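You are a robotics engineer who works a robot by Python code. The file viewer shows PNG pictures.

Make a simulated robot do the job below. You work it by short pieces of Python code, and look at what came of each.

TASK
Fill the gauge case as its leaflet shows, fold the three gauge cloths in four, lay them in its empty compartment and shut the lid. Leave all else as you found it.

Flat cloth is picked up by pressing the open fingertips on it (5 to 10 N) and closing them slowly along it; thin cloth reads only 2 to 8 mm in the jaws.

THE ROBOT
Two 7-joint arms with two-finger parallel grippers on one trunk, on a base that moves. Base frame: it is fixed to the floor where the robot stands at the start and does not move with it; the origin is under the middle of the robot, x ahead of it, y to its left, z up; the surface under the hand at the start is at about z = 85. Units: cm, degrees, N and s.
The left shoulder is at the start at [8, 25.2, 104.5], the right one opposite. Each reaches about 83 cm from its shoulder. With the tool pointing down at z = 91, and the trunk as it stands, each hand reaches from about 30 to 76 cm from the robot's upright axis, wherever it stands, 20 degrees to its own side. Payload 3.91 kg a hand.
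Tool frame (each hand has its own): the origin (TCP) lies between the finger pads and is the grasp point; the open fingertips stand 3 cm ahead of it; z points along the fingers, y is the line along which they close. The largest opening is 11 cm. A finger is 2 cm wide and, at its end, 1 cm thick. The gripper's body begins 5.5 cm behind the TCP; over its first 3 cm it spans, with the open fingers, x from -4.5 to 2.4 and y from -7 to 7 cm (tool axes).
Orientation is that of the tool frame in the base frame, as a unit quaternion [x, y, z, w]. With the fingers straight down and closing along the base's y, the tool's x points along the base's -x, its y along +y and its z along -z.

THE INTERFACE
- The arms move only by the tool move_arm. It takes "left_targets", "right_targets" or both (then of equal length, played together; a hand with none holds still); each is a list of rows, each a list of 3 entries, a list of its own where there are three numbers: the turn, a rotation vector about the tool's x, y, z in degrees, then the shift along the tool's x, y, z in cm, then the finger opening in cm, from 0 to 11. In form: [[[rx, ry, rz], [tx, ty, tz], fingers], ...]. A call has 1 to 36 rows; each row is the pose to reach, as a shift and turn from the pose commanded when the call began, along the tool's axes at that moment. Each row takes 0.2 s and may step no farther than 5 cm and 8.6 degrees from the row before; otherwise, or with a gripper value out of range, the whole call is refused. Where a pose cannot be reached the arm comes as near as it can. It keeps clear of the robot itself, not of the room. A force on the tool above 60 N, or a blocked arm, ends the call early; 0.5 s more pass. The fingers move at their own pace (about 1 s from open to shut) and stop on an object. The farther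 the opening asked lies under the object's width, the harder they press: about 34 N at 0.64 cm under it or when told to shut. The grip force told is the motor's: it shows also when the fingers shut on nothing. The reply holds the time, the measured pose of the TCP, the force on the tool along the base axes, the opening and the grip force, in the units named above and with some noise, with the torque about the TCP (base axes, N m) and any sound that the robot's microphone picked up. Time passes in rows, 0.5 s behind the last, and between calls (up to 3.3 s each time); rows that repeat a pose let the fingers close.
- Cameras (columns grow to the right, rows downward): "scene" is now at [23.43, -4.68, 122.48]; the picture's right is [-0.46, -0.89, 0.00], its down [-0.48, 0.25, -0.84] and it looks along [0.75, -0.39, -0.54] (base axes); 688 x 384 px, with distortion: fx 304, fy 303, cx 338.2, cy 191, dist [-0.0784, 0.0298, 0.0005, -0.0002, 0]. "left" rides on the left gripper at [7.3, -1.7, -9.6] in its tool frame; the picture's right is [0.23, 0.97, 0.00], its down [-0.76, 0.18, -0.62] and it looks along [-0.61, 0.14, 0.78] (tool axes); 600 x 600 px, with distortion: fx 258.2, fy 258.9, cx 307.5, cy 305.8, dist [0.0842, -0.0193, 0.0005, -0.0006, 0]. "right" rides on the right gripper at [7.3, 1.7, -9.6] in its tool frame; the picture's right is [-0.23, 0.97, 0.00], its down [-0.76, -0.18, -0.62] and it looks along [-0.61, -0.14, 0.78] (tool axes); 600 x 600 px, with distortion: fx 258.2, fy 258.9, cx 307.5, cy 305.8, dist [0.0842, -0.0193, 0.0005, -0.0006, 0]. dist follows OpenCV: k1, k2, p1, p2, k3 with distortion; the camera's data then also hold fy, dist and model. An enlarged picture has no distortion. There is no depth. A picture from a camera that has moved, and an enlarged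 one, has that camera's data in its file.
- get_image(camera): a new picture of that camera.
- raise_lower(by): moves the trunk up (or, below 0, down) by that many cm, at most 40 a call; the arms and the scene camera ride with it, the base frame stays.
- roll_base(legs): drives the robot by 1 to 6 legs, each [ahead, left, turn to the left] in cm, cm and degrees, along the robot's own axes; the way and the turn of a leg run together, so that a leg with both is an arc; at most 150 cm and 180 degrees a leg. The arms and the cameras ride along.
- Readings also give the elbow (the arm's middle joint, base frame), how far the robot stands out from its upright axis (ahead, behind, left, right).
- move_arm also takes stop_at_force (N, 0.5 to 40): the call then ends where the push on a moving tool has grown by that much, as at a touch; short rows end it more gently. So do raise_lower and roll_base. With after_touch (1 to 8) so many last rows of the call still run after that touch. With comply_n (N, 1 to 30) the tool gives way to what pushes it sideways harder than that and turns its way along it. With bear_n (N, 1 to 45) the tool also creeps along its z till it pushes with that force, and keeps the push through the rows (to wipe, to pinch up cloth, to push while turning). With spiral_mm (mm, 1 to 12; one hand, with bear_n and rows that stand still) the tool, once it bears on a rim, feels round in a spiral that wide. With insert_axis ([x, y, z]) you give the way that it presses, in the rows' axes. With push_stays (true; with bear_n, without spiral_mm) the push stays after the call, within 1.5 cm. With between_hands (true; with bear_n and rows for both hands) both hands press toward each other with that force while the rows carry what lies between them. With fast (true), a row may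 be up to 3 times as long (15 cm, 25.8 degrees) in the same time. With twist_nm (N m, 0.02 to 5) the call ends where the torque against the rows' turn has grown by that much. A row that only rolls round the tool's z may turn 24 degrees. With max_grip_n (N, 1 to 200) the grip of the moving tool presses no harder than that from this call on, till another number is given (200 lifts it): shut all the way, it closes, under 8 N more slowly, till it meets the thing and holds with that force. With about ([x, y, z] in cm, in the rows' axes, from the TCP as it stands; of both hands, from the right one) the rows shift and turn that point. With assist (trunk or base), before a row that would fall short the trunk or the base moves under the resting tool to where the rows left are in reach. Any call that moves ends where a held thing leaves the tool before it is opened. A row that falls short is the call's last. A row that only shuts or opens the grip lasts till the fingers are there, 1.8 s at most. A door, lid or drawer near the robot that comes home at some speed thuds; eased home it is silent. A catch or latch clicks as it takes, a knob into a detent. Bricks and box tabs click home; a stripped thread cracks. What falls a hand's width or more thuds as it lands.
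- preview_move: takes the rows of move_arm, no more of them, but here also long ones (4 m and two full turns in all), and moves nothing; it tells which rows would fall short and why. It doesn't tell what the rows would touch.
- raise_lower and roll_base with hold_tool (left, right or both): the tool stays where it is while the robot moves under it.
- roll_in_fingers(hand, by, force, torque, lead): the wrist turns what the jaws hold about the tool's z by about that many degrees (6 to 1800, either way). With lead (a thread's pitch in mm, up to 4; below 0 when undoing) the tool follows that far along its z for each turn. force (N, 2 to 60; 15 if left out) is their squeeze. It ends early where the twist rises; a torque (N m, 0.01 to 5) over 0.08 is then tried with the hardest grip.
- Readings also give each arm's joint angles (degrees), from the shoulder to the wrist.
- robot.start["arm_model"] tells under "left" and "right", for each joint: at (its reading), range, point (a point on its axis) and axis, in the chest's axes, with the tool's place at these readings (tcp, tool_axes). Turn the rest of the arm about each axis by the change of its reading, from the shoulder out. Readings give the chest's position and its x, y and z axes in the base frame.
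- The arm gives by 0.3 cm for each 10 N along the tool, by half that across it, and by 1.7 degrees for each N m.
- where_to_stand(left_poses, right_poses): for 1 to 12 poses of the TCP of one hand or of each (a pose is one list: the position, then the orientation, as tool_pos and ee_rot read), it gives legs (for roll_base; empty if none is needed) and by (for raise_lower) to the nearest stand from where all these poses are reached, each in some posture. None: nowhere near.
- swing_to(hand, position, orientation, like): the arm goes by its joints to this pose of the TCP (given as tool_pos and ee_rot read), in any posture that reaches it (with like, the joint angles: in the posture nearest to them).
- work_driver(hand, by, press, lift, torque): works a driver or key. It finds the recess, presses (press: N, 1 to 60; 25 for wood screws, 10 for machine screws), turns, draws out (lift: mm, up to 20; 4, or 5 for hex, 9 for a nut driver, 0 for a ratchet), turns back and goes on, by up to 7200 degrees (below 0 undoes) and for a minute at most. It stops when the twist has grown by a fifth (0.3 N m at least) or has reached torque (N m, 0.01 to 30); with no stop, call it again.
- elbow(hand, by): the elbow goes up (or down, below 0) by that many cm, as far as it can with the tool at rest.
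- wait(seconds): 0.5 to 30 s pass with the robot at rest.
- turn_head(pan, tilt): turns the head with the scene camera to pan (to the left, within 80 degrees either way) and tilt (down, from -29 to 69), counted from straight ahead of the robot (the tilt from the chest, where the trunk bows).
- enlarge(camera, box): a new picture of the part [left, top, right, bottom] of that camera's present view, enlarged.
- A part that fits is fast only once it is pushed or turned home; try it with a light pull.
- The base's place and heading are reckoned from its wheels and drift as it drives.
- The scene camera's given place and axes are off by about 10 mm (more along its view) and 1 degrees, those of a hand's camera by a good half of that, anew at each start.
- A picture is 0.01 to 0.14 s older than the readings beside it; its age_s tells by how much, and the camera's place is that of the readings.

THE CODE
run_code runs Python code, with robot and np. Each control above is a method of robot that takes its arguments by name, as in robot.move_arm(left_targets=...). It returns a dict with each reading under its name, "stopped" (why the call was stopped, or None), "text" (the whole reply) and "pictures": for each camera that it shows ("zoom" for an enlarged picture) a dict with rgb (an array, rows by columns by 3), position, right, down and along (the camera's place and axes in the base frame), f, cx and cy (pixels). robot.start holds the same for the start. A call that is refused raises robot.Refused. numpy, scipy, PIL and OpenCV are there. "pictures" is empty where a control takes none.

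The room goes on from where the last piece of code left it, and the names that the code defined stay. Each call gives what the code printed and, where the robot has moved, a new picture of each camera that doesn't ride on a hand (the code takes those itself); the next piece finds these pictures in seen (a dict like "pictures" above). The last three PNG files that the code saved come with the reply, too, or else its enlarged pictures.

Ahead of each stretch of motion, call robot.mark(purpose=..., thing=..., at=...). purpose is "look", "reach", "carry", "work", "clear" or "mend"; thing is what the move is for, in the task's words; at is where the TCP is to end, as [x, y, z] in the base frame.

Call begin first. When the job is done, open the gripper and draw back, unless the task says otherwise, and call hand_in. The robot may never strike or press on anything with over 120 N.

Request:
begin()

```text
The code runs in /workdir/runs/start0.
time: 0.0
left_tool_pos: [43.4, -3.23, 110.7]
left_ee_rot: [-0.003, 1.0, 0.003, 0.003]
left_contact_force: [0.0, 0.0, 0.0]
left_wrist_torque: [0.0, 0.0, 0.0]
left_gripper_width: 11.0
left_grip_force: 0.1
left_joint angles: [155.8, 6.2, -86.0, 83.0, -58.7, 100.6, -98.9]
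left_elbow: [36.0, 25.79, 122.6]
right_tool_pos: [36.81, -37.67, 104.31]
right_ee_rot: [0.0, 1.0, -0.001, 0.002]
right_contact_force: [0.0, 0.0, 0.0]
right_wrist_torque: [0.0, 0.0, 0.0]
right_gripper_width: 11.0
right_grip_force: 0.0
right_joint angles: [33.3, 117.7, 20.7, 121.5, 123.9, -91.3, 37.1]
right_elbow: [10.78, -54.2, 120.9]
trunk travel left (down, up): [-30.6, 20.8]
robot x, y, heading: [0.23, 0.14, 0.0]
stands out: [48.0, 32.0, 32.0, 62.0]
chest position: [6.3, 0.04, 105.57]
chest axes: [[0.836, 0.0, -0.5487], [0.0, 1.0, 0.0], [0.5487, 0.0, 0.836]]
head pan, tilt: [-27.3, 32.5]
at 0 s; pictures: scene
```

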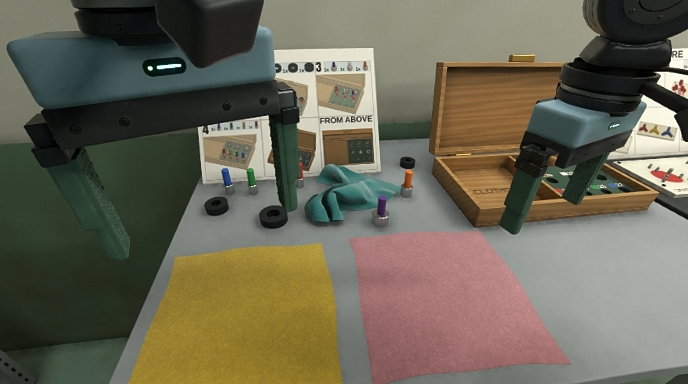

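```python
from PIL import Image
import cv2, json
print(robot.start.keys())
print(json.dumps(robot.start['arm_model'],default=str)[:3000])
def save(p,name,scale=1):
    im=Image.fromarray(p['rgb'])
    if scale!=1: im=im.resize((int(im.width*scale),int(im.height*scale)),Image.LANCZOS)
    im.save(name+'.png')
P={}
for c in ['scene','left','right']:
    r=robot.get_image(camera=c)
    P[c+'0']=r['pictures'][c]
    print({k:v for k,v in P[c+'0'].items() if k!='rgb'})
save(P['scene0'],'s0',2); save(P['left0'],'l0',1.5); save(P['right0'],'r0',1.5)
```

```text
dict_keys(['stopped', 'text', 'time', 'left_tool_pos', 'left_ee_rot', 'left_contact_force', 'left_wrist_torque', 'left_gripper_width', 'left_grip_force', 'left_joint angles', 'left_elbow', 'right_tool_pos', 'right_ee_rot', 'right_contact_force', 'right_wrist_torque', 'right_gripper_width', 'right_grip_force', 'right_joint angles', 'right_elbow', 'trunk travel left (down, up)', 'robot x, y, heading', 'stands out', 'chest position', 'chest axes', 'head pan, tilt', 'pictures', 'arm_model'])
{"left": {"at": [155.78, 6.19, -86.02, 83.01, -58.73, 100.62, -98.86], "range": [[-66.0, 170.0], [-23.0, 147.0], [-147.0, 147.0], [2.0, 144.0], [-164.0, 164.0], [-115.0, 115.0], [-172.0, 172.0]], "point": [[2.0, 18.2, 0.0], [2.0, 25.2, 0.0], [6.07, 26.28, 9.05], [15.51, 25.82, 30.55], [17.04, 16.95, 35.53], [17.68, -3.34, 40.46], [20.72, -3.31, 35.88]], "axis": [[0.0, -1.0, 0.0], [-0.912, 0.0, 0.4102], [-0.4078, -0.1079, -0.9067], [0.9129, -0.069, -0.4024], [-0.0306, 0.9713, -0.2361], [0.8218, 0.1589, 0.5472], [-0.5535, -0.0048, 0.8328]], "slides": [false, false, false, false, false, false, false], "tcp": [28.19, -3.25, 24.64], "tool_axes": [[-0.8328, -0.0049, -0.5536], [-0.0068, 1.0, 0.0013], [0.5535, 0.0048, -0.8328]]}, "right": {"at":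 [33.3, 117.67, 20.74, 121.52, 123.87, -91.33, 37.08], "range": [[-66.0, 170.0], [-23.0, 147.0], [-147.0, 147.0], [2.0, 144.0], [-164.0, 164.0], [-115.0, 115.0], [-172.0, 172.0]], "point": [[2.0, -18.2, 0.0], [2.0, -25.2, 0.0], [-0.54, -34.04, 3.87], [-4.65, -54.18, 15.24], [2.07, -50.26, 21.96], [15.7, -37.66, 31.53], [18.74, -37.67, 26.94]], "axis": [[0.0, -1.0, 0.0], [-0.8358, 0.0, -0.549], [-0.2549, -0.8857, 0.3881], [-0.7507, 0.4342, 0.4979], [0.6528, 0.6032, 0.4582], [0.5025, -0.7975, 0.334], [0.5516, -0.0017, -0.8341]], "slides": [false, false, false, false, false, false, false], "tcp": [26.18, -37.69, 15.68], "tool_axes": [[-0.8341, -0.0006, -0.5516], [0.0005, 1.0, -0.0017], [0.5516, -0.0017, -0.8341]]}}
{'position': array([ 23.43,  -4.68, 122.48]), 'right': array([-0.4587, -0.8886,  0.    ]), 'down': array([-0.4777,  0.2466, -0.8432]), 'along': array([ 0.7493, -0.3868, -0.5375]), 'f': 304.0, 'cx': 338.2, 'cy': 191.0, 'fy': 303.0, 'dist': array([-0.0784,  0.0298,  0.0005, -0.0002,  0.    ]), 'model': 'radial', 'age_s': 0.022}
{'position': array([ 36.11,  -5.02, 120.22]), 'right': array([-0.2322,  0.9727,  0.0023]), 'down': array([0.7576, 0.1794, 0.6276]), 'along': array([ 0.61  ,  0.1475, -0.7785]), 'f': 258.2, 'cx': 307.5, 'cy': 305.8, 'fy': 258.9, 'dist': array([ 0.0842, -0.0193,  0.0005, -0.0006,  0.    ]), 'model': 'radial', 'age_s': 0.021}
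{'position': array([ 29.42, -36.02, 113.79]), 'right': array([ 0.2263,  0.9741, -0.0022]), 'down': array([ 0.7602, -0.1752,  0.6256]), 'along': array([ 0.609 , -0.1432, -0.7802]), 'f': 258.2, 'cx': 307.5, 'cy': 305.8, 'fy': 258.9, 'dist': array([ 0.0842, -0.0193,  0.0005, -0.0006,  0.    ]), 'model': 'radial', 'age_s': 0.025}
at 0 s; pictures: s0.png, l0.png, r0.png
```

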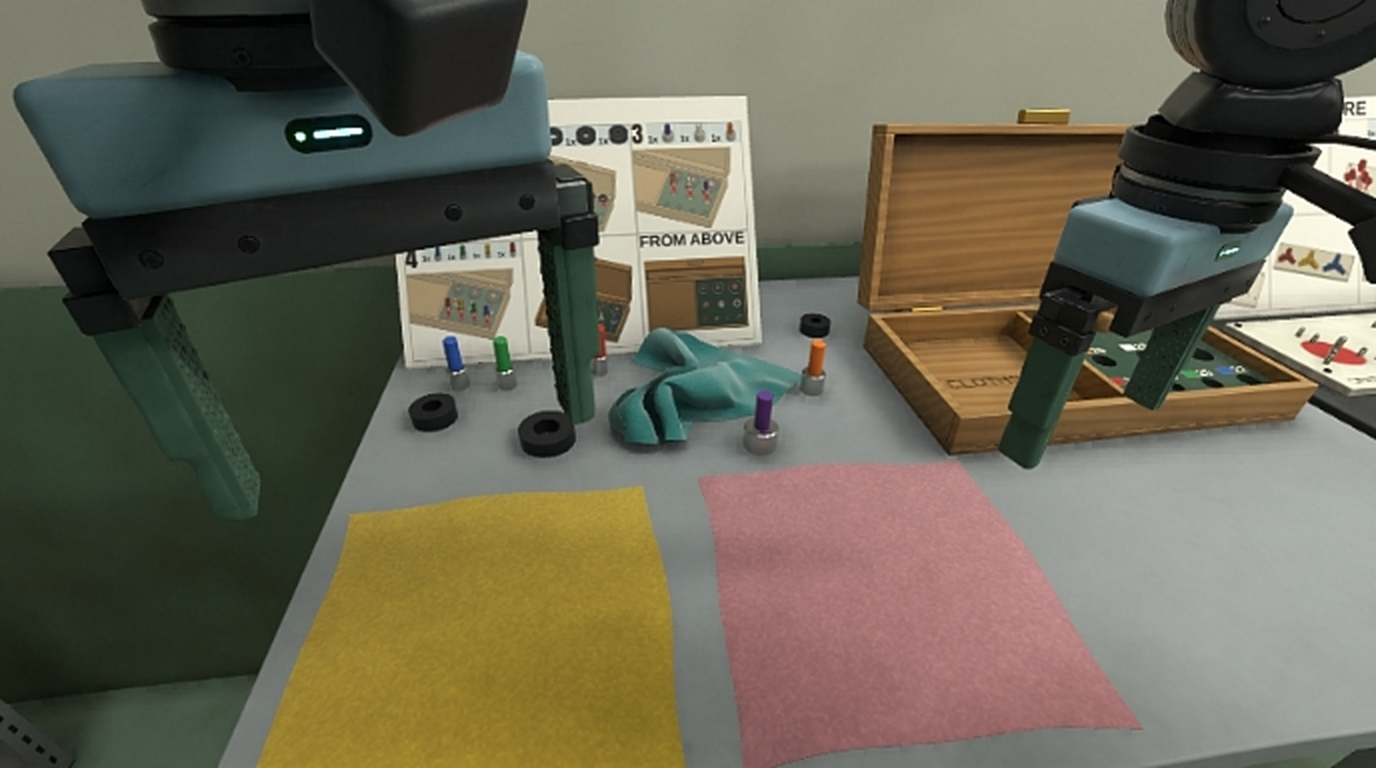

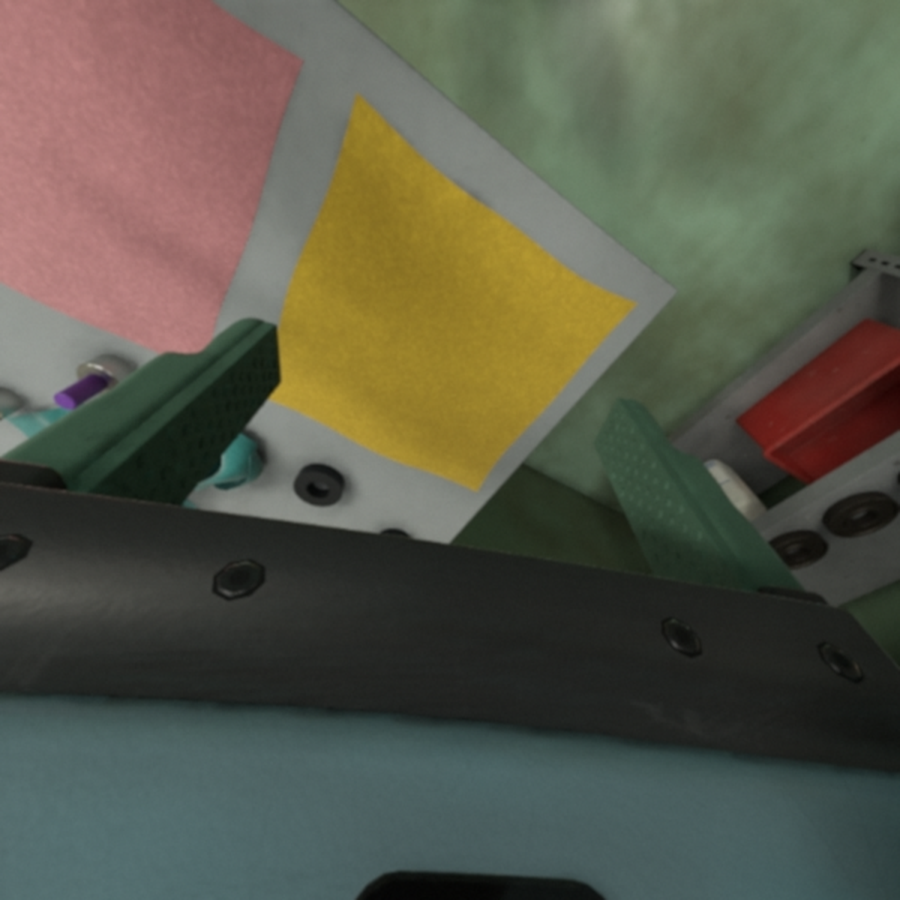

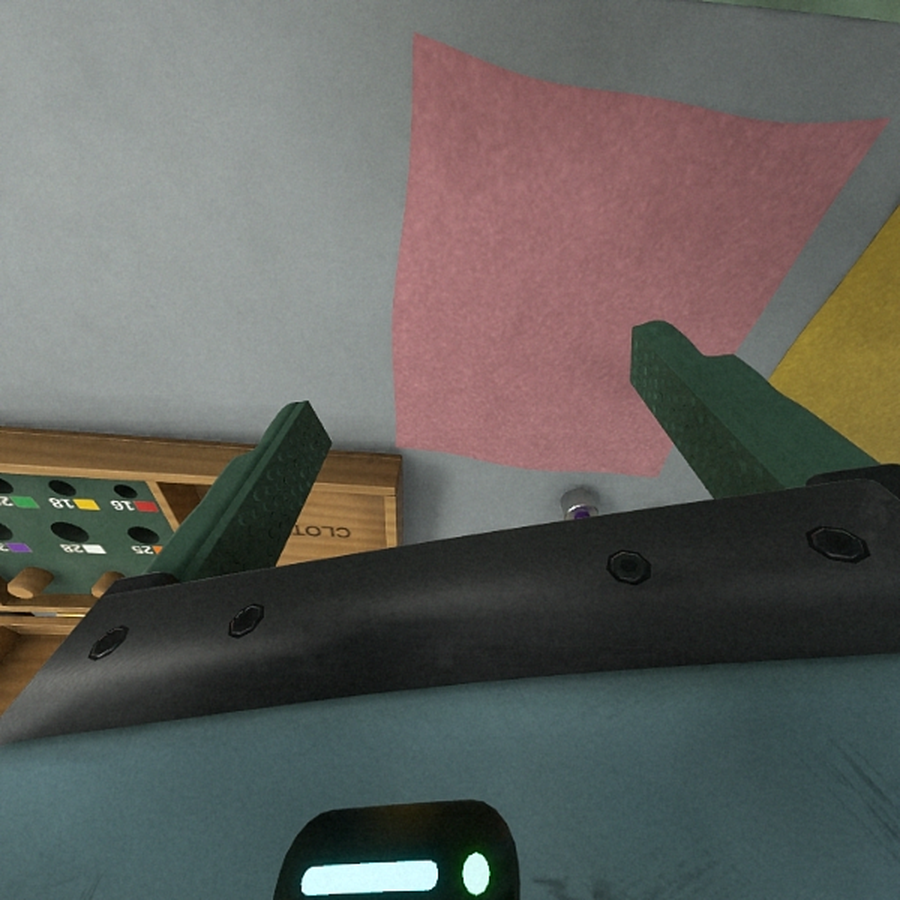

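```python
def zoom(cam,box,name):
    r=robot.enlarge(camera=cam,box=box)
    p=r['pictures']['zoom']; P[name]=p
    save(p,name)
    return p
p=zoom('scene',[260,40,400,190],'z1'); print(p['rgb'].shape,{k:v for k,v in p.items() if k!='rgb'})
p=zoom('scene',[180,110,320,240],'z2')
p=zoom('scene',[420,40,688,240],'z3')
```

```text
(382, 688, 3) {'position': array([ 23.43,  -4.68, 122.48]), 'right': array([-0.4587, -0.8886,  0.    ]), 'down': array([-0.4777,  0.2466, -0.8432]), 'along': array([ 0.7493, -0.3868, -0.5375]), 'f': 754.0, 'cx': 364.8, 'cy': 384.7, 'age_s': 0.022}
at 0 s; pictures: z1.png, z2.png, z3.png
```

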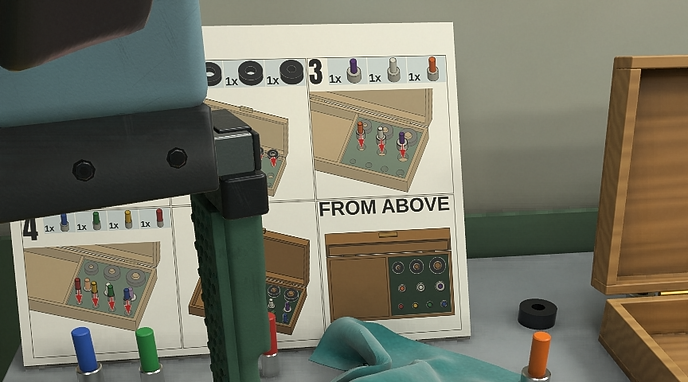

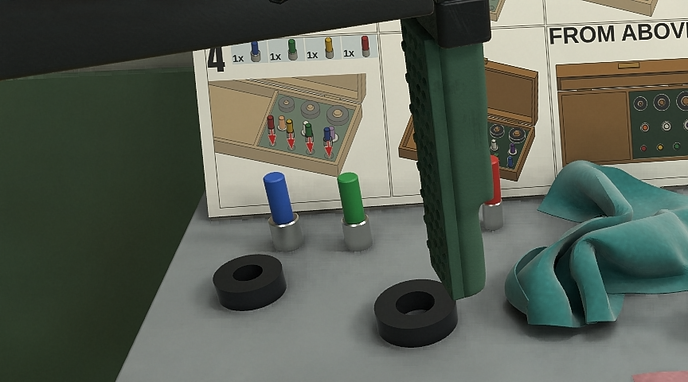

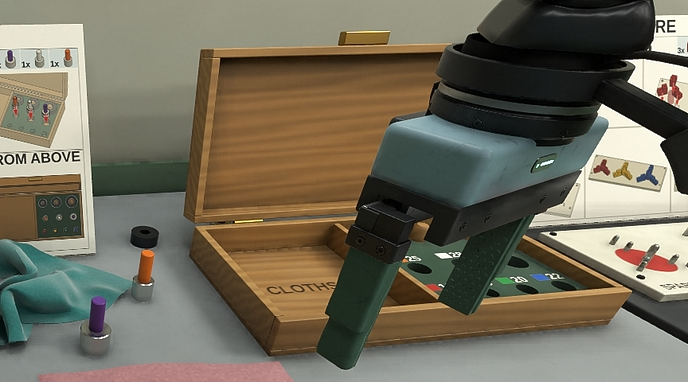

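```python
from scipy.spatial.transform import Rotation as R, Slerp
np.set_printoptions(precision=2,suppress=True)
def ray(p,u,v):
    fy=p.get('fy',p['f'])
    if 'dist' in p and p['dist'] is not None:
        K=np.array([[p['f'],0,p['cx']],[0,fy,p['cy']],[0,0,1]],float)
        q=cv2.undistortPointsIter(np.array([[[u,v]]],float),K,np.array(p['dist'],float),None,None,(cv2.TERM_CRITERIA_COUNT|cv2.TERM_CRITERIA_EPS,100,1e-9))[0,0]
    else: q=[(u-p['cx'])/p['f'],(v-p['cy'])/fy]
    d=np.array(p['along'])+q[0]*np.array(p['right'])+q[1]*np.array(p['down'])
    return np.array(p['position'],float),d/np.linalg.norm(d)
def onz(p,u,v,z=85):
    o,d=ray(p,u,v); return o+d*(z-o[2])/d[2]
def proj(p,X):
    X=np.atleast_2d(np.array(X,float))-np.array(p['position'])
    c=np.stack([X@p['right'],X@p['down'],X@p['along']],1)
    fy=p.get('fy',p['f'])
    x=c[:,0]/c[:,2]; y=c[:,1]/c[:,2]
    if 'dist' in p and p['dist'] is not None:
        k1,k2,p1,p2,k3=p['dist']; r2=x*x+y*y
        f=1+k1*r2+k2*r2**2+k3*r2**3
        x,y=x*f+2*p1*x*y+p2*(r2+2*x*x), y*f+p1*(r2+2*y*y)+2*p2*x*y
    return np.stack([x*p['f']+p['cx'],y*fy+p['cy']],1)
def tri(obs):
    A=np.zeros((3,3));b=np.zeros(3);rs=[]
    for p,u,v in obs:
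        o,d=ray(p,u,v);M=np.eye(3)-np.outer(d,d);A+=M;b+=M@o;rs.append((o,M))
    X=np.linalg.solve(A,b)
    return X,[float(np.linalg.norm(M@(X-o))) for o,M in rs]
s=P['scene0'];l=P['left0'];rr=P['right0']
for n,(u,v) in dict(yFL=(349,514),yFR=(643,486),pFL=(698,478),pFR=(960,461),pNR=(1142,729),ring1=(432,420),ring2=(547,445),ring3=(815,332),blue=(459,386),green=(505,386),red=(598,372),orange=(813,390),purple=(761,447),caseNL=(951,454),caseNR=(1296,421),caseFL=(868,352),leafL=(404,368),leafR=(761,346),tabL=(218,768),tabL2=(402,350),tabN=(1376,730),tabN2=(1080,767),tabF=(800,280)).items():
    print(n,onz(s,u/2,v/2))
for n,(u,v) in dict(yNR=(358,94),yNL=(637,303),yFL=(478,491),pNL=(304,63),tab=(676,291),tab2=(335,0),ring2=(320,483)).items():
    print('L',n,onz(l,u/1.5,v/1.5))
for n,(u,v) in dict(pNR=(415,32),pNL=(889,118),pFL=(658,477),pFR=(398,447)).items():
    print('R',n,onz(rr,u/1.5,v/1.5))
print(tri([(s,1142/2,729/2),(rr,415/1.5,32/1.5)]),tri([(s,698/2,478/2),(rr,658/1.5,477/1.5)]),tri([(s,349/2,514/2),(l,478/1.5,491/1.5)]),tri([(l,304/1.5,63/1.5),(rr,889/1.5,118/1.5)]))
```

```text
yFL [69.71  3.49 85.  ]
yFR [ 61.45 -20.9   85.  ]
pFL [ 60.12 -25.86  85.  ]
pFR [ 50.46 -49.47  85.  ]
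pNR [ 26.76 -38.91  85.  ]
ring1 [80.87 -5.29 85.  ]
ring2 [ 71.21 -14.94  85.  ]
ring3 [ 78.25 -53.64  85.  ]
blue [86.35 -9.12 85.  ]
green [ 83.9  -13.87  85.  ]
red [ 81.87 -24.45  85.  ]
orange [ 67.12 -44.57  85.  ]
purple [ 61.26 -33.57  85.  ]
caseNL [ 51.64 -49.54  85.  ]
caseNR [ 37.59 -88.25  85.  ]
caseFL [ 70.9  -56.24  85.  ]
leafL [93.6  -3.85 85.  ]
leafR [ 78.33 -45.09  85.  ]
tabL [50.41 11.73 85.  ]
tabL2 [98.45 -4.14 85.  ]
tabN [ 20.21 -51.7   85.  ]
tabN2 [ 27.24 -33.38  85.  ]
tabF [ 93.35 -62.62  85.  ]
L yNR [ 35.98 -11.78  85.  ]
L yNL [43.38 12.46 85.  ]
L yFL [68.26  4.89 85.  ]
L pNL [ 35.45 -15.07  85.  ]
L tab [41.83 15.12 85.  ]
L tab2 [ 32.47 -13.26  85.  ]
L ring2 [ 71.33 -14.16  85.  ]
R pNR [ 25.39 -37.46  85.  ]
R pNL [ 34.43 -13.88  85.  ]
R pFL [ 58.38 -23.23  85.  ]
R pFR [ 49.22 -46.71  85.  ]
(array([ 26.14, -37.23,  87.03]), [0.4697657055702839, 0.4697657055702803]) (array([ 56.75, -24.16,  87.53]), [0.641991712808808, 0.6419917128088215]) (array([62.12,  2.58, 91.43]), [0.4997482768225369, 0.49974827682253103]) (array([ 34.87, -14.69,  85.93]), [0.6091674623635781, 0.6091674623635841])
at 0 s; pictures: none, as the robot has not moved
```

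```python
def Rdown(yaw=0,pitch=0,roll=0):
    # yaw about base z; pitch>0 leans the fingers ahead (away from robot); roll>0 leans fingers to the left
    R0=R.from_quat([0,1,0,0])
    return R.from_euler('z',yaw,degrees=True)*R.from_euler('x',roll,degrees=True)*R.from_euler('y',-pitch,degrees=True)*R0
print(Rdown(0,20).as_matrix())
def pose(p,r): return [float(x) for x in p]+[float(x) for x in r.as_quat()]
for n,p in dict(ring1=[80.5,-5,88.5],blue=[86,-9,90],ring3=[78,-53,88.5],case=[55,-80,92]).items():
    for h in ['left','right']:
        for pit in [0,20]:
            try:
                r=robot.where_to_stand(**{h+'_poses':[pose(p,Rdown(-18,pit))]})
                print(n,h,pit,r['text'] if 'text' in r else r)
            except Exception as e: print(n,h,e)
```

```text
[[-0.94  0.    0.34]
 [ 0.    1.    0.  ]
 [-0.34  0.   -0.94]]
ring1 left 0 legs: [[15.0, -7.5, 0.0], [0.0, 0.0, -30.0]]
by: 0.0
ring1 left 20 legs: [[15.0, -7.5, 0.0], [0.0, 0.0, -15.0]]
by: 0.0
ring1 right 0 legs: [[15.0, 22.5, 0.0], [0.0, 0.0, 15.0]]
by: 0.0
ring1 right 20 legs: [[15.0, 22.5, 0.0]]
by: 0.0
blue left 0 legs: [[15.0, -22.5, 0.0], [0.0, 0.0, -30.0]]
by: 0.0
blue left 20 legs: [[15.0, -22.5, 0.0], [0.0, 0.0, -15.0]]
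by: 0.0
blue right 0 legs: [[37.5, 45.0, 0.0]]
by: 0.0
blue right 20 legs: [[15.0, 22.5, 0.0], [0.0, 0.0, 15.0]]
by: 0.0
ring3 left 0 legs: [[7.5, -37.5, 0.0], [0.0, 0.0, -60.0]]
by: 10.0
ring3 left 20 legs: [[15.0, -37.5, 0.0], [0.0, 0.0, -30.0]]
by: 10.0
ring3 right 0 legs: [[15.0, -22.5, 0.0], [0.0, 0.0, 15.0]]
by: 10.0
ring3 right 20 legs: [[15.0, -15.0, 0.0]]
by: 0.0
case left 0 legs: [[0.0, -45.0, 0.0], [0.0, 0.0, -60.0]]
by: 0.0
case left 20 legs: [[0.0, -37.5, 0.0], [0.0, 0.0, -60.0]]
by: 0.0
case right 0 legs: [[15.0, -15.0, 0.0]]
by: 0.0
case right 20 legs: [[7.5, -15.0, 0.0]]
by: 0.0
at 0 s; pictures: scene
```

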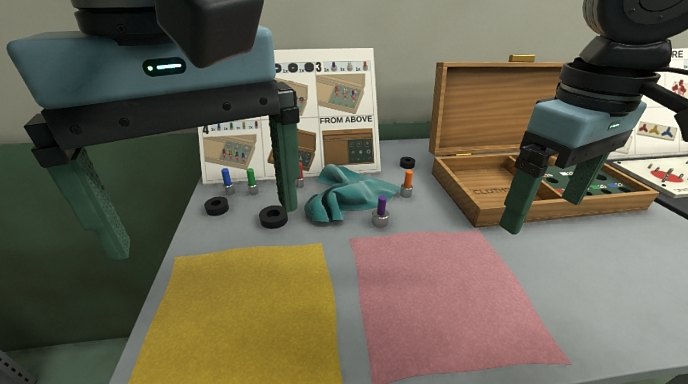

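```python
ST={}
def upd(r):
    for k,v in r.items():
        if k not in('pictures',): ST[k]=v
    return r
upd(robot.start)
GR={'left':11.0,'right':11.0}
def cur(h): return np.array(ST[h+'_tool_pos'],float),R.from_quat(ST[h+'_ee_rot'])
def brief(r):
    s=f"t={r.get('time')} stopped={r.get('stopped')}"
    for h in['left','right']:
        if h+'_tool_pos' in r:
            s+=f"\n {h}: pos {r[h+'_tool_pos']} q {r[h+'_ee_rot']} F {r[h+'_contact_force']} w {r[h+'_gripper_width']} g {r[h+'_grip_force']}"
    known=('time','left_','right_','trunk travel','robot x','stands out','chest','head pan')
    extra=[x for x in r.get('text','').split('\n') if x and not x.startswith(known)]
    if extra: s+='\n '+' | '.join(extra)
    print(s)
def dense(h,wps,p0=None,r0=None,g0=None):
    # wps: list of (pos,rot or None,grip or None); returns polyline samples
    if p0 is None: p0,r0=cur(h)
    g=GR[h] if g0 is None else g0
    out=[(np.array(p0,float),r0,g)]
    for w in wps:
        p=np.array(w[0],float) if w[0] is not None else out[-1][0]
        r=w[1] if len(w)>1 and w[1] is not None else out[-1][1]
        g=w[2] if len(w)>2 and w[2] is not None else out[-1][2]
        out.append((p,r,g))
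    return out
def plan(h,wps,step=4.0,astep=7.5,ns=None,p0=None,r0=None,g0=None):
    pts=dense(h,wps,p0,r0,g0); seq=[]; counts=[]
    for i,(a,b) in enumerate(zip(pts[:-1],pts[1:])):
        st=wps[i][3] if len(wps[i])>3 else step
        d=np.linalg.norm(b[0]-a[0]); rv=(a[1].inv()*b[1]).as_rotvec(); an=np.degrees(np.linalg.norm(rv))
        n=max(1,int(np.ceil(d/st-1e-6)),int(np.ceil(an/astep-1e-6)))
        if ns: n=ns[i]
        counts.append(n)
        for k in range(1,n+1):
            t=k/n
            seq.append((a[0]+(b[0]-a[0])*t,a[1]*R.from_rotvec(rv*t),b[2]))
    return seq,counts
def torows(h,seq):
    p0,r0=cur(h)
    return [[[float(x) for x in np.degrees((r0.inv()*r).as_rotvec())],[float(x) for x in r0.inv().apply(p-p0)],float(g)] for p,r,g in seq]
def run(L=None,Rr=None,quiet=False,**kw):
    n=max(len(L or []),len(Rr or []))
    if L: L=L+[L[-1]]*(n-len(L))
    if Rr: Rr=Rr+[Rr[-1]]*(n-len(Rr))
    r=None
    for i in range(0,n,36):
        a={}
        if L: a['left_targets']=torows('left',L[i:i+36])
        if Rr: a['right_targets']=torows('right',Rr[i:i+36])
        r=upd(robot.move_arm(**a,**kw))
        if L: GR['left']=L[i:i+36][-1][2]
        if Rr: GR['right']=Rr[i:i+36][-1][2]
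        if r['stopped']: break
    if not quiet: brief(r)
    return r
def go(h,wps,step=4.0,astep=7.5,quiet=False,**kw):
    seq,_=plan(h,wps,step,astep)
    return run(**{'L' if h=='left' else 'Rr':seq},quiet=quiet,**kw)
def go2(wl,wr,step=4.0,astep=7.5,quiet=False,**kw):
    _,c1=plan('left',wl,step,astep);_,c2=plan('right',wr,step,astep)
    ns=[max(a,b) for a,b in zip(c1,c2)]
    return run(plan('left',wl,ns=ns)[0],plan('right',wr,ns=ns)[0],quiet=quiet,**kw)
def prev(h,wps):
    pts=dense(h,wps)[1:]
    r=robot.preview_move(**{h+'_targets':torows(h,pts)})
    return r['text']
def pic(c,name,scale=1.5,sv=True):
    r=robot.get_image(camera=c); P[name]=r['pictures'][c]
    if sv: save(P[name],name,scale)
    return P[name]
print(prev('left',[([46,22,108],Rdown(-18))]))
robot.mark(purpose='look',thing='leaflet',at=[46,22,108])
r=go('left',[([46,22,108],Rdown(-18))])
print(r['pictures'].keys())
pic('scene','s1',2)
zoom('scene',[190,40,390,190],'z1')
```

```text
every row is in reach
t=1.9 stopped=None
 left: pos [45.97, 22.01, 107.92] q [0.157, 0.988, 0.0, 0.002] F [0.2, 0.2, -0.1] w 11.0 g 0.0
 right: pos [36.8, -37.67, 104.31] q [0.0, 1.0, -0.001, 0.002] F [0.1, 0.1, -0.1] w 11.0 g 0.0
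 left joints allow a turn about the tool's z of: [40.0, -310.0]
dict_keys([])
at 2 s; pictures: scene, s1.png, z1.png
```

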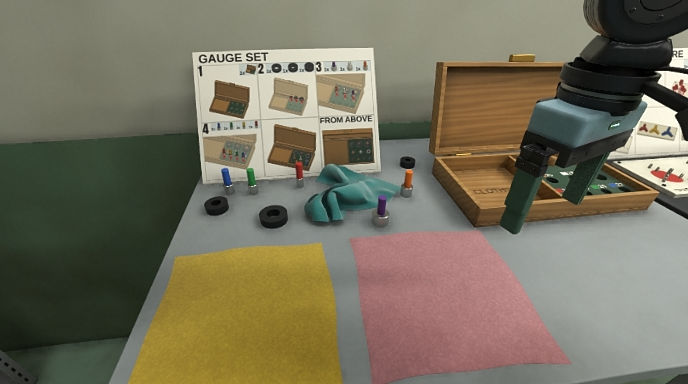

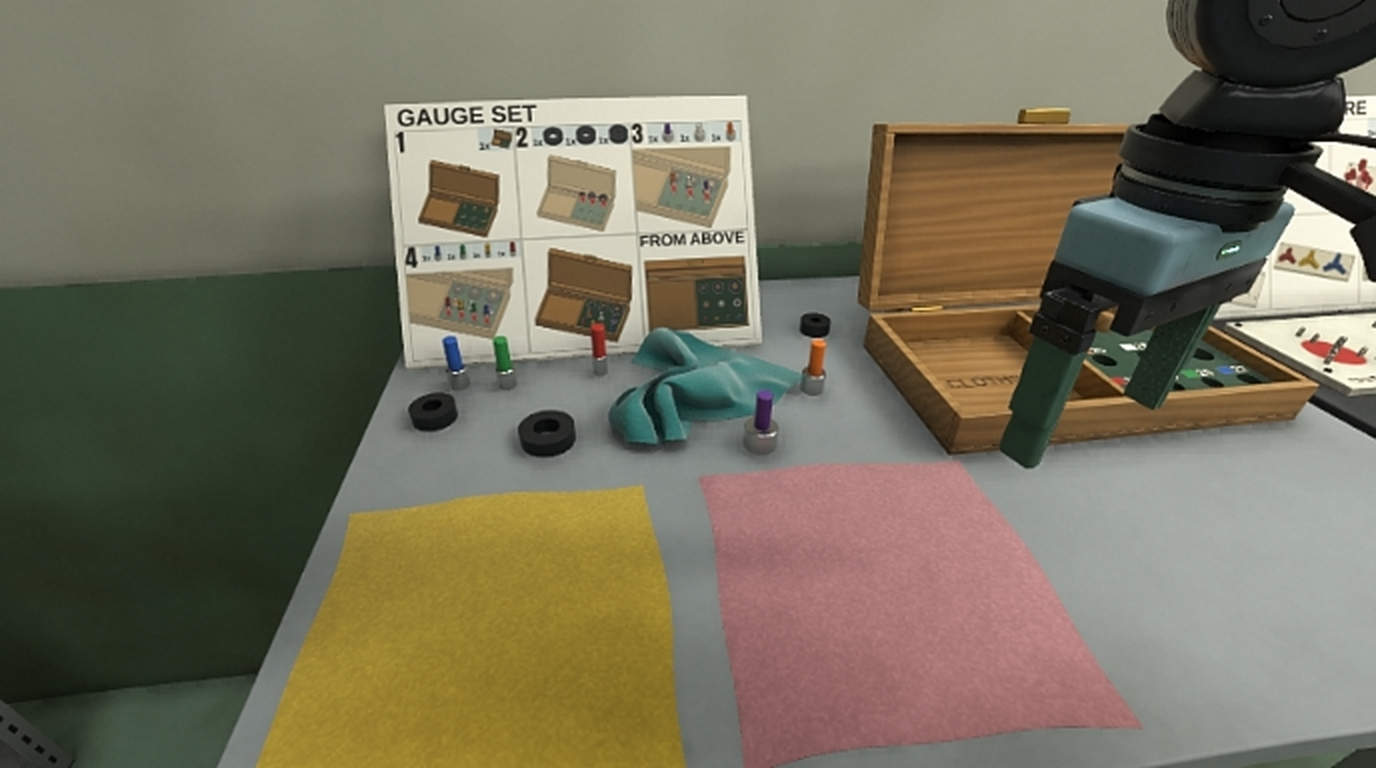

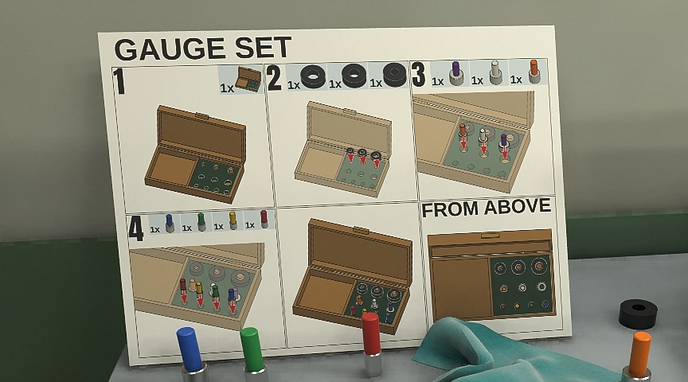

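```python
zoom('scene',[255,58,380,120],'z1')
zoom('scene',[285,115,385,170],'z2')
zoom('scene',[290,150,420,230],'z3')
```

```text
at 2 s; pictures: z1.png, z2.png, z3.png
```

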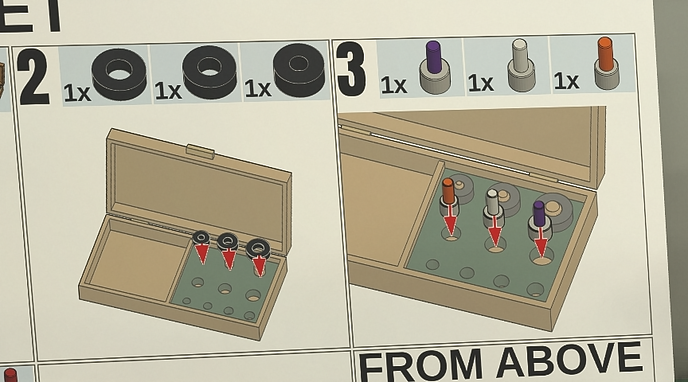

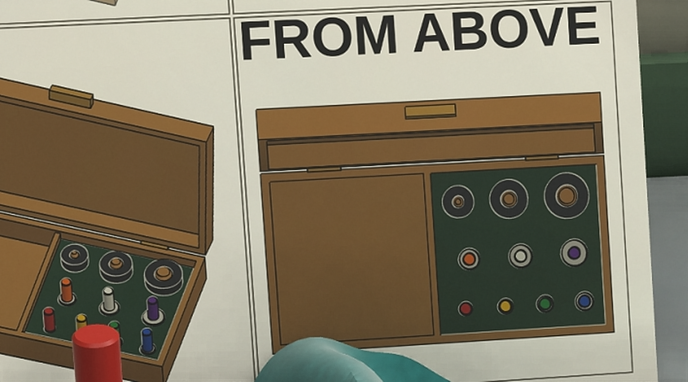

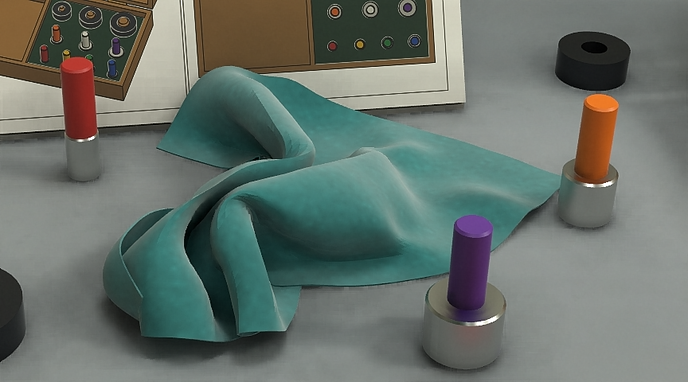

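```python
robot.mark(purpose='look',thing='gauge case and bench',at=list(cur('right')[0]))
r=upd(robot.turn_head(pan=-68,tilt=40)); brief(r)
pic('scene','s2',2)
```

```text
t=3.4 stopped=None
 left: pos [45.97, 21.94, 107.95] q [0.155, 0.988, 0.001, 0.002] F [0.1, 0.1, 0.1] w 11.0 g 0.1
 right: pos [36.81, -37.67, 104.31] q [0.0, 1.0, -0.001, 0.002] F [-0.1, -0.2, -0.4] w 11.0 g 0.1
at 3 s; pictures: scene, s2.png
```

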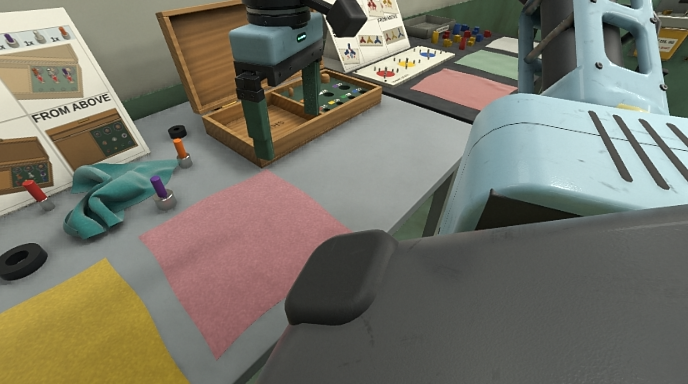

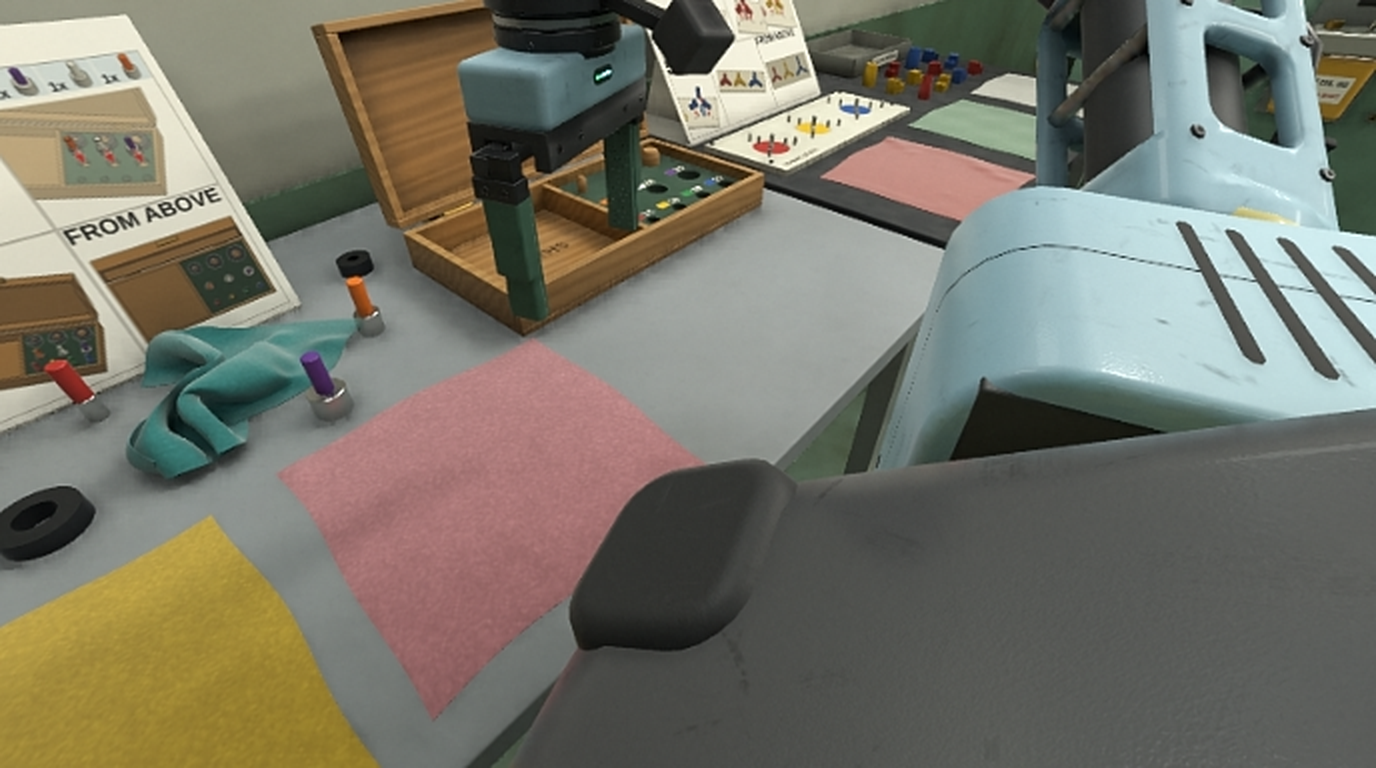

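```python
zoom('scene',[320,0,540,120],'z1')
zoom('scene',[180,50,400,175],'z2')
pic('left','l1')
```

```text
at 3 s; pictures: z1.png, z2.png, l1.png
```

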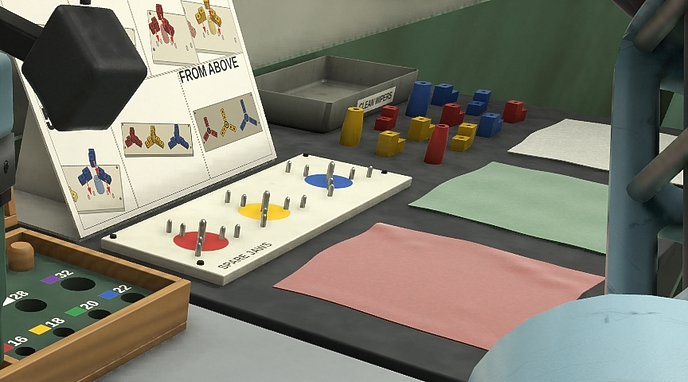

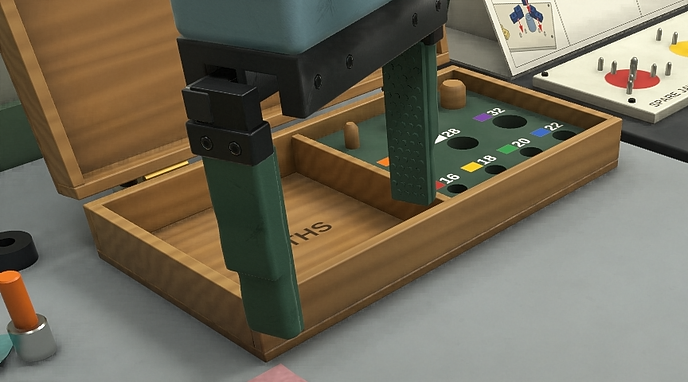

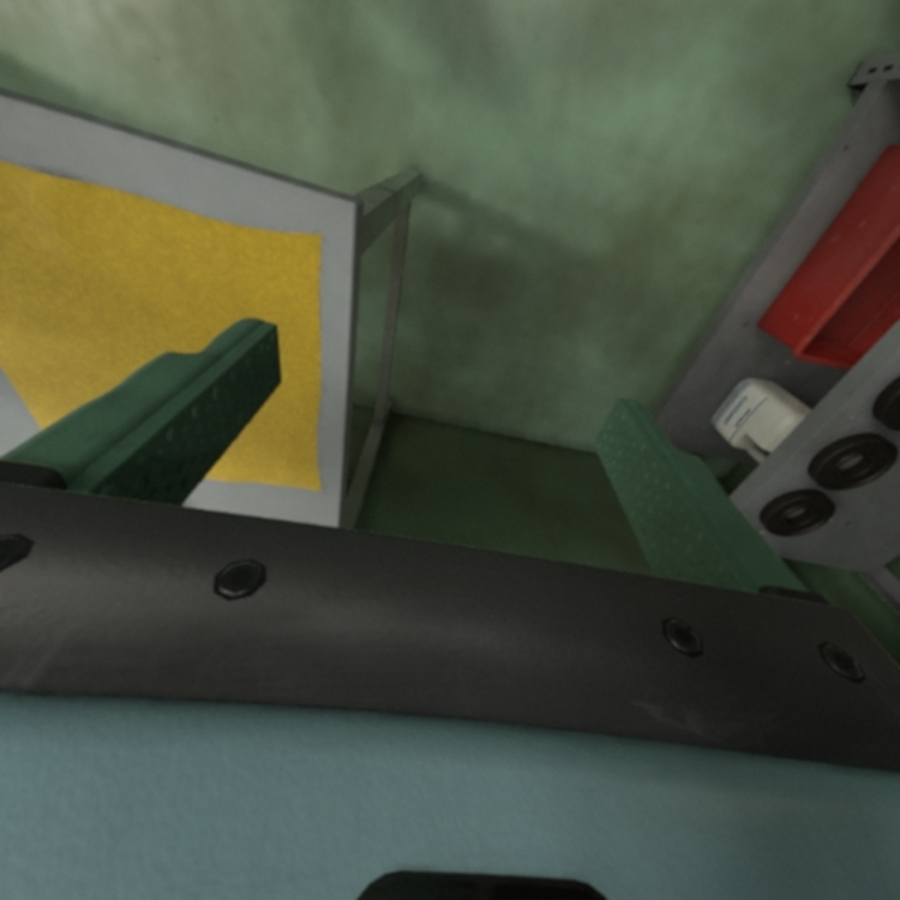

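```python
robot.mark(purpose='look',thing='room for the base under the bench',at=list(cur('right')[0]))
r=upd(robot.turn_head(pan=-18,tilt=69)); brief(r)
pic('scene','s3',2)
print({k:v for k,v in P['s3'].items() if k!='rgb'})
l1=P['l1']
for n,(u,v,z) in dict(corner=(357,203,85),foot=(417,172,0),foot2=(390,412,0)).items(): print(n,onz(l1,u/1.5,v/1.5,z))
print(tri([(l,676/1.5,291/1.5),(l1,357/1.5,203/1.5)]),tri([(l,637/1.5,303/1.5),(l1,323/1.5,236/1.5)]),tri([(l,478/1.5,491/1.5),(l1,322/1.5,491/1.5)]))
```

```text
t=5.0 stopped=None
 left: pos [45.97, 21.94, 107.95] q [0.155, 0.988, 0.001, 0.002] F [0.2, 0.1, 0.0] w 11.0 g 0.0
 right: pos [36.81, -37.67, 104.31] q [0.0, 1.0, -0.001, 0.002] F [0.1, 0.2, -0.4] w 11.0 g 0.1
{'position': array([ 20.21,  -1.88, 117.07]), 'right': array([-0.31, -0.95,  0.  ]), 'down': array([-0.89,  0.29, -0.36]), 'along': array([ 0.34, -0.11, -0.93]), 'f': 304.0, 'cx': 338.2, 'cy': 191.0, 'fy': 303.0, 'dist': array([-0.08,  0.03,  0.  , -0.  ,  0.  ]), 'model': 'radial', 'age_s': 0.028}
corner [41.48 15.1  85.  ]
foot [44.4  11.44  0.  ]
foot2 [109.37  -8.58  -0.  ]
(array([41.65, 15.09, 85.06]), [0.17087318552013242, 0.17087318552014147]) (array([43.23, 12.27, 85.39]), [0.0678849533332317, 0.0678849533332351]) (array([67.31,  4.64, 85.84]), [0.13452317199478384, 0.13452317199480138])
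at 5 s; pictures: scene, s3.png
```

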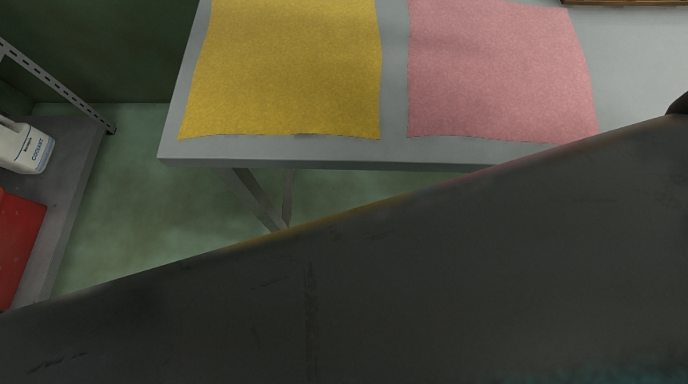

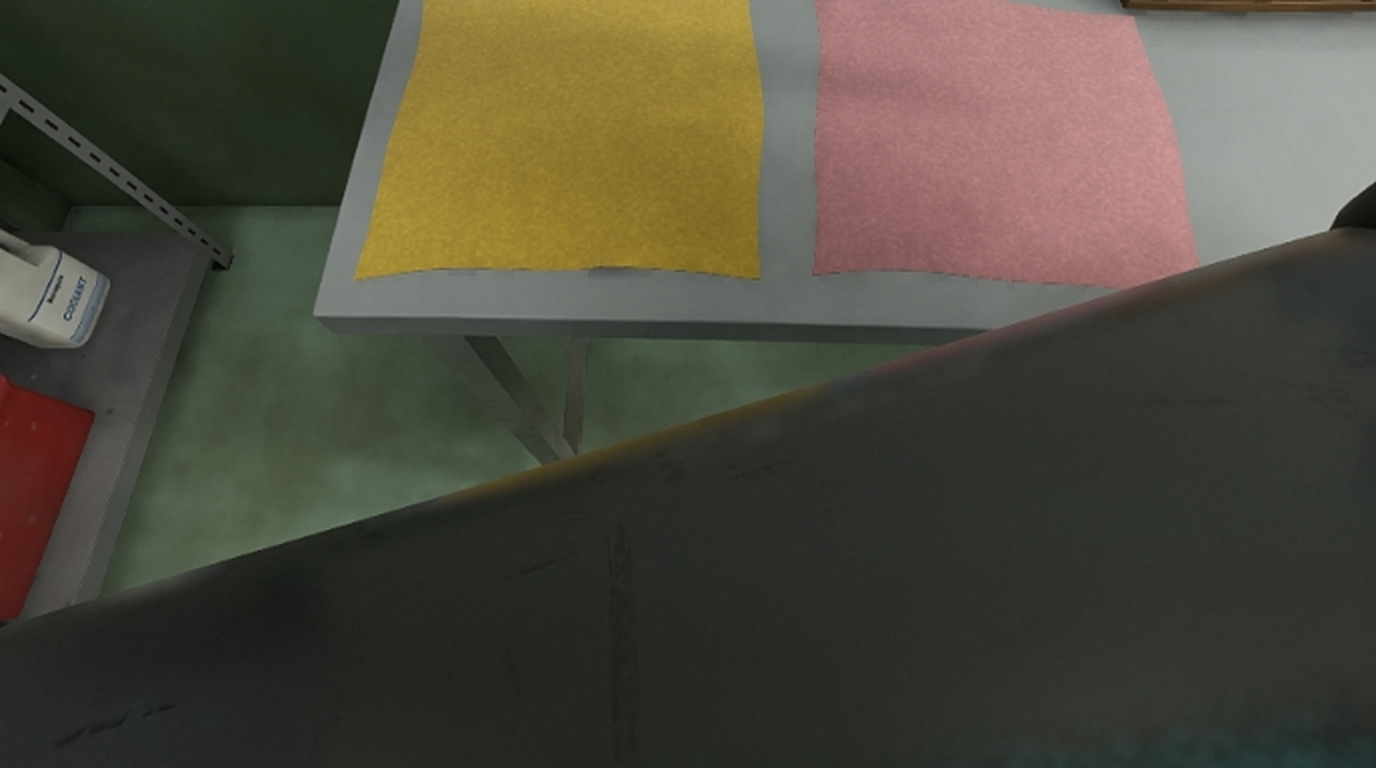

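```python
robot.mark(purpose='look',thing='room for the base under the bench',at=[46,22,108])
p0,r0=cur('left')
seq=[(p0,r0*R.from_euler('z',a,degrees=True),11.0) for a in np.linspace(0,100,6)[1:]]
print(robot.preview_move(left_targets=torows('left',seq))['text'])
print(ST['left_joint angles'])
print([x for x in ST['text'].split('\n') if 'allow' in x])
```

```text
left hand would fall short: row 3, 4, 5 (row 3: joint 6, 7 at its end (1 is at the shoulder); short by 0.1 cm and 18.0 degrees; another posture of the arm reaches the last pose; with assist the robot looks for a place from which the rows are in reach)
[149.7, 45.0, -84.3, 103.9, -65.2, 108.2, -133.9]
[]
at 5 s; pictures: scene
```

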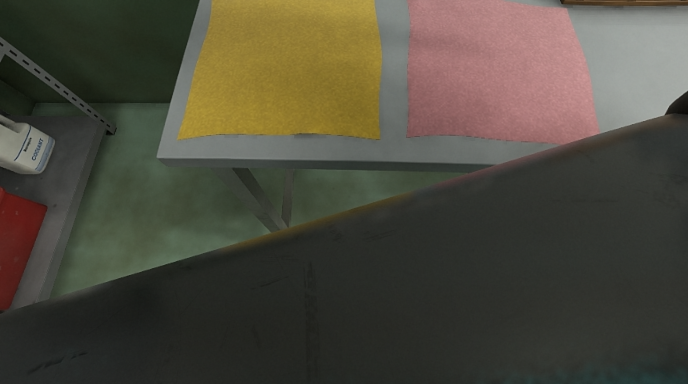

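```python
AM=robot.start['arm_model']
from scipy.optimize import least_squares
def rot(ax,a):
    x,y,z=ax;c=np.cos(a);s=np.sin(a);C=1-c
    return np.array([[c+x*x*C,x*y*C-z*s,x*z*C+y*s],[y*x*C+z*s,c+y*y*C,y*z*C-x*s],[z*x*C-y*s,z*y*C+x*s,c+z*z*C]])
MM={h:dict(at=np.array(AM[h]['at']),ax=np.array([np.array(a)/np.linalg.norm(a) for a in AM[h]['axis']]),pt=np.array(AM[h]['point']),tcp=np.array(AM[h]['tcp']),T=np.array(AM[h]['tool_axes']).T,rg=np.array(AM[h]['range'])) for h in AM}
def chest_now(): return np.array(ST['chest position']),np.array(ST['chest axes']).T
def fk(h,q,ch=None,full=False):
    m=MM[h];cp,cR=ch or chest_now()
    Rm=np.eye(3);t=np.zeros(3);pts=[];axs=[]
    for i in range(7):
        pts.append(Rm@m['pt'][i]+t);axs.append(Rm@m['ax'][i])
        Ri=rot(m['ax'][i],np.radians(q[i]-m['at'][i]))
        t=t+Rm@(m['pt'][i]-Ri@m['pt'][i]);Rm=Rm@Ri
    p=cR@(Rm@m['tcp']+t)+cp;Ro=cR@Rm@m['T']
    if full: return p,Ro,np.array(pts)@cR.T+cp,np.array(axs)@cR.T
    return p,Ro
for h in['left','right']:
    p,Ro,pts,_=fk(h,ST[h+'_joint angles'],full=True);print(p,ST[h+'_tool_pos'],R.from_matrix(Ro).as_quat(),pts[3],ST[h+'_elbow'])
def ik(h,p,r,q0,ch=None,margin=4,it=80):
    m=MM[h];lo=m['rg'][:,0]+margin;hi=m['rg'][:,1]-margin
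    q=np.clip(np.array(q0,float),lo,hi);Rt=r.as_matrix()
    for k in range(it):
        pp,Ro,pts,axs=fk(h,q,ch,True)
        e=np.r_[p-pp,20*R.from_matrix(Rt@Ro.T).as_rotvec()]
        if np.linalg.norm(e)<0.02: break
        J=np.vstack([np.cross(axs,pp-pts).T,20*axs.T])
        w=np.ones(7)
        for _ in range(3):
            Jw=J*w;dq=w*(Jw.T@np.linalg.solve(Jw@Jw.T+2*np.eye(6),e))
            bad=((q<=lo+1e-6)&(dq<0))|((q>=hi-1e-6)&(dq>0))
            if not bad.any(): break
            w[bad]=0
        dq=np.degrees(dq);s=max(1,np.abs(dq).max()/15)
        q=np.clip(q+dq/s,lo,hi)
    return q,np.linalg.norm(e)
print(ST['chest position'],ST['chest axes'],ST['robot x, y, heading'],ST['stands out'])
rng=np.random.default_rng(0)
def sols(h,p,r,ch=None,n=40):
    out=[]
    for _ in range(n):
        q,e=ik(h,np.array(p,float),r,rng.uniform(*MM[h]['rg'].T),ch)
        if e<0.05: out.append(q)
    return out
for q in sorted(sols('left',[60,15,95],Rdown(-18)),key=lambda q:q[4]): print(q.round(),fk('left',q,full=True)[2][3].round())
```

```text
[ 45.97  22.   107.96] [45.97, 21.94, 107.95] [0.15 0.99 0.   0.  ] [ 30.81  46.66 116.09] [30.8, 46.59, 116.1]
[ 36.79 -37.65 104.34] [36.81, -37.67, 104.31] [-0.  1. -0.  0.] [ 10.76 -54.13 120.83] [10.81, -54.21, 120.79]
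[6.31, 0.04, 105.52] [[0.8357, 0.0, -0.5491], [0.0, 1.0, 0.0], [0.5491, 0.0, 0.8357]] [0.23, 0.14, 0.0] [51.0, 32.0, 53.0, 62.0]
[ 119.   23.  -66.   77.  -99.  111. -147.] [ 40.  36. 103.]
[ 122.   24.  -70.   77.  -96.  108. -146.] [ 40.  36. 105.]
[ 119.   23.  -66.   77.   81. -111.   33.] [ 40.  36. 103.]
[ 130.   26.  -84.   77.   94. -100.   34.] [ 39.  37. 108.]
[134.  26. -91.  77.  99. -96.  33.] [ 39.  37. 110.]
[ 142.   25. -104.   77.  108.  -88.   32.] [ 38.  37. 114.]
[ 163.   12. -143.   77.  142.  -68.   17.] [ 35.  30. 124.]
at 5 s; pictures: none, as the robot has not moved
```

```python
robot.mark(purpose='look',thing='gauges and case',at=[36.8,-37.7,116.3])
r=upd(robot.raise_lower(by=12)); print(r['text'])
r=upd(robot.turn_head(pan=-32,tilt=45))
pic('scene','s4',2)
print({k:v for k,v in P['s4'].items() if k!='rgb'})
```

```text
time: 7.0
left_tool_pos: [46.01, 21.93, 119.85]
left_ee_rot: [0.159, 0.987, 0.001, 0.001]
left_contact_force: [0.2, 0.1, 0.2]
left_wrist_torque: [-0.02, 0.01, 0.01]
left_gripper_width: 11.0
left_grip_force: 0.1
left_joint angles: [130.1, 41.6, -72.8, 99.0, -72.2, 115.1, -135.0]
left_elbow: [31.08, 45.2, 124.99]
right_tool_pos: [36.81, -37.7, 116.16]
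right_ee_rot: [-0.001, 1.0, 0.0, 0.002]
right_contact_force: [0.1, -0.2, -0.4]
right_wrist_torque: [0.04, 0.01, -0.01]
right_gripper_width: 11.0
right_grip_force: 0.1
right_joint angles: [19.5, 122.1, 20.4, 117.7, 124.9, -87.1, 33.9]
right_elbow: [9.79, -52.79, 134.89]
trunk travel left (down, up): [-42.6, 8.8]
robot x, y, heading: [0.24, 0.14, 0.0]
stands out: [51.0, 28.0, 52.0, 61.0]
chest position: [3.81, -0.0, 117.42]
chest axes: [[0.9148, 0.0001, -0.4039], [0.0, 1.0, 0.0], [0.4039, 0.0, 0.9148]]
head pan, tilt: [-17.9, 68.8]
{'position': array([ 17.82,  -4.87, 133.42]), 'right': array([-0.53, -0.85,  0.  ]), 'down': array([-0.6 ,  0.37, -0.71]), 'along': array([ 0.6 , -0.37, -0.71]), 'f': 304.0, 'cx': 338.2, 'cy': 191.0, 'fy': 303.0, 'dist': array([-0.08,  0.03,  0.  , -0.  ,  0.  ]), 'model': 'radial', 'age_s': 0.018}
at 8 s; pictures: scene, s4.png
```

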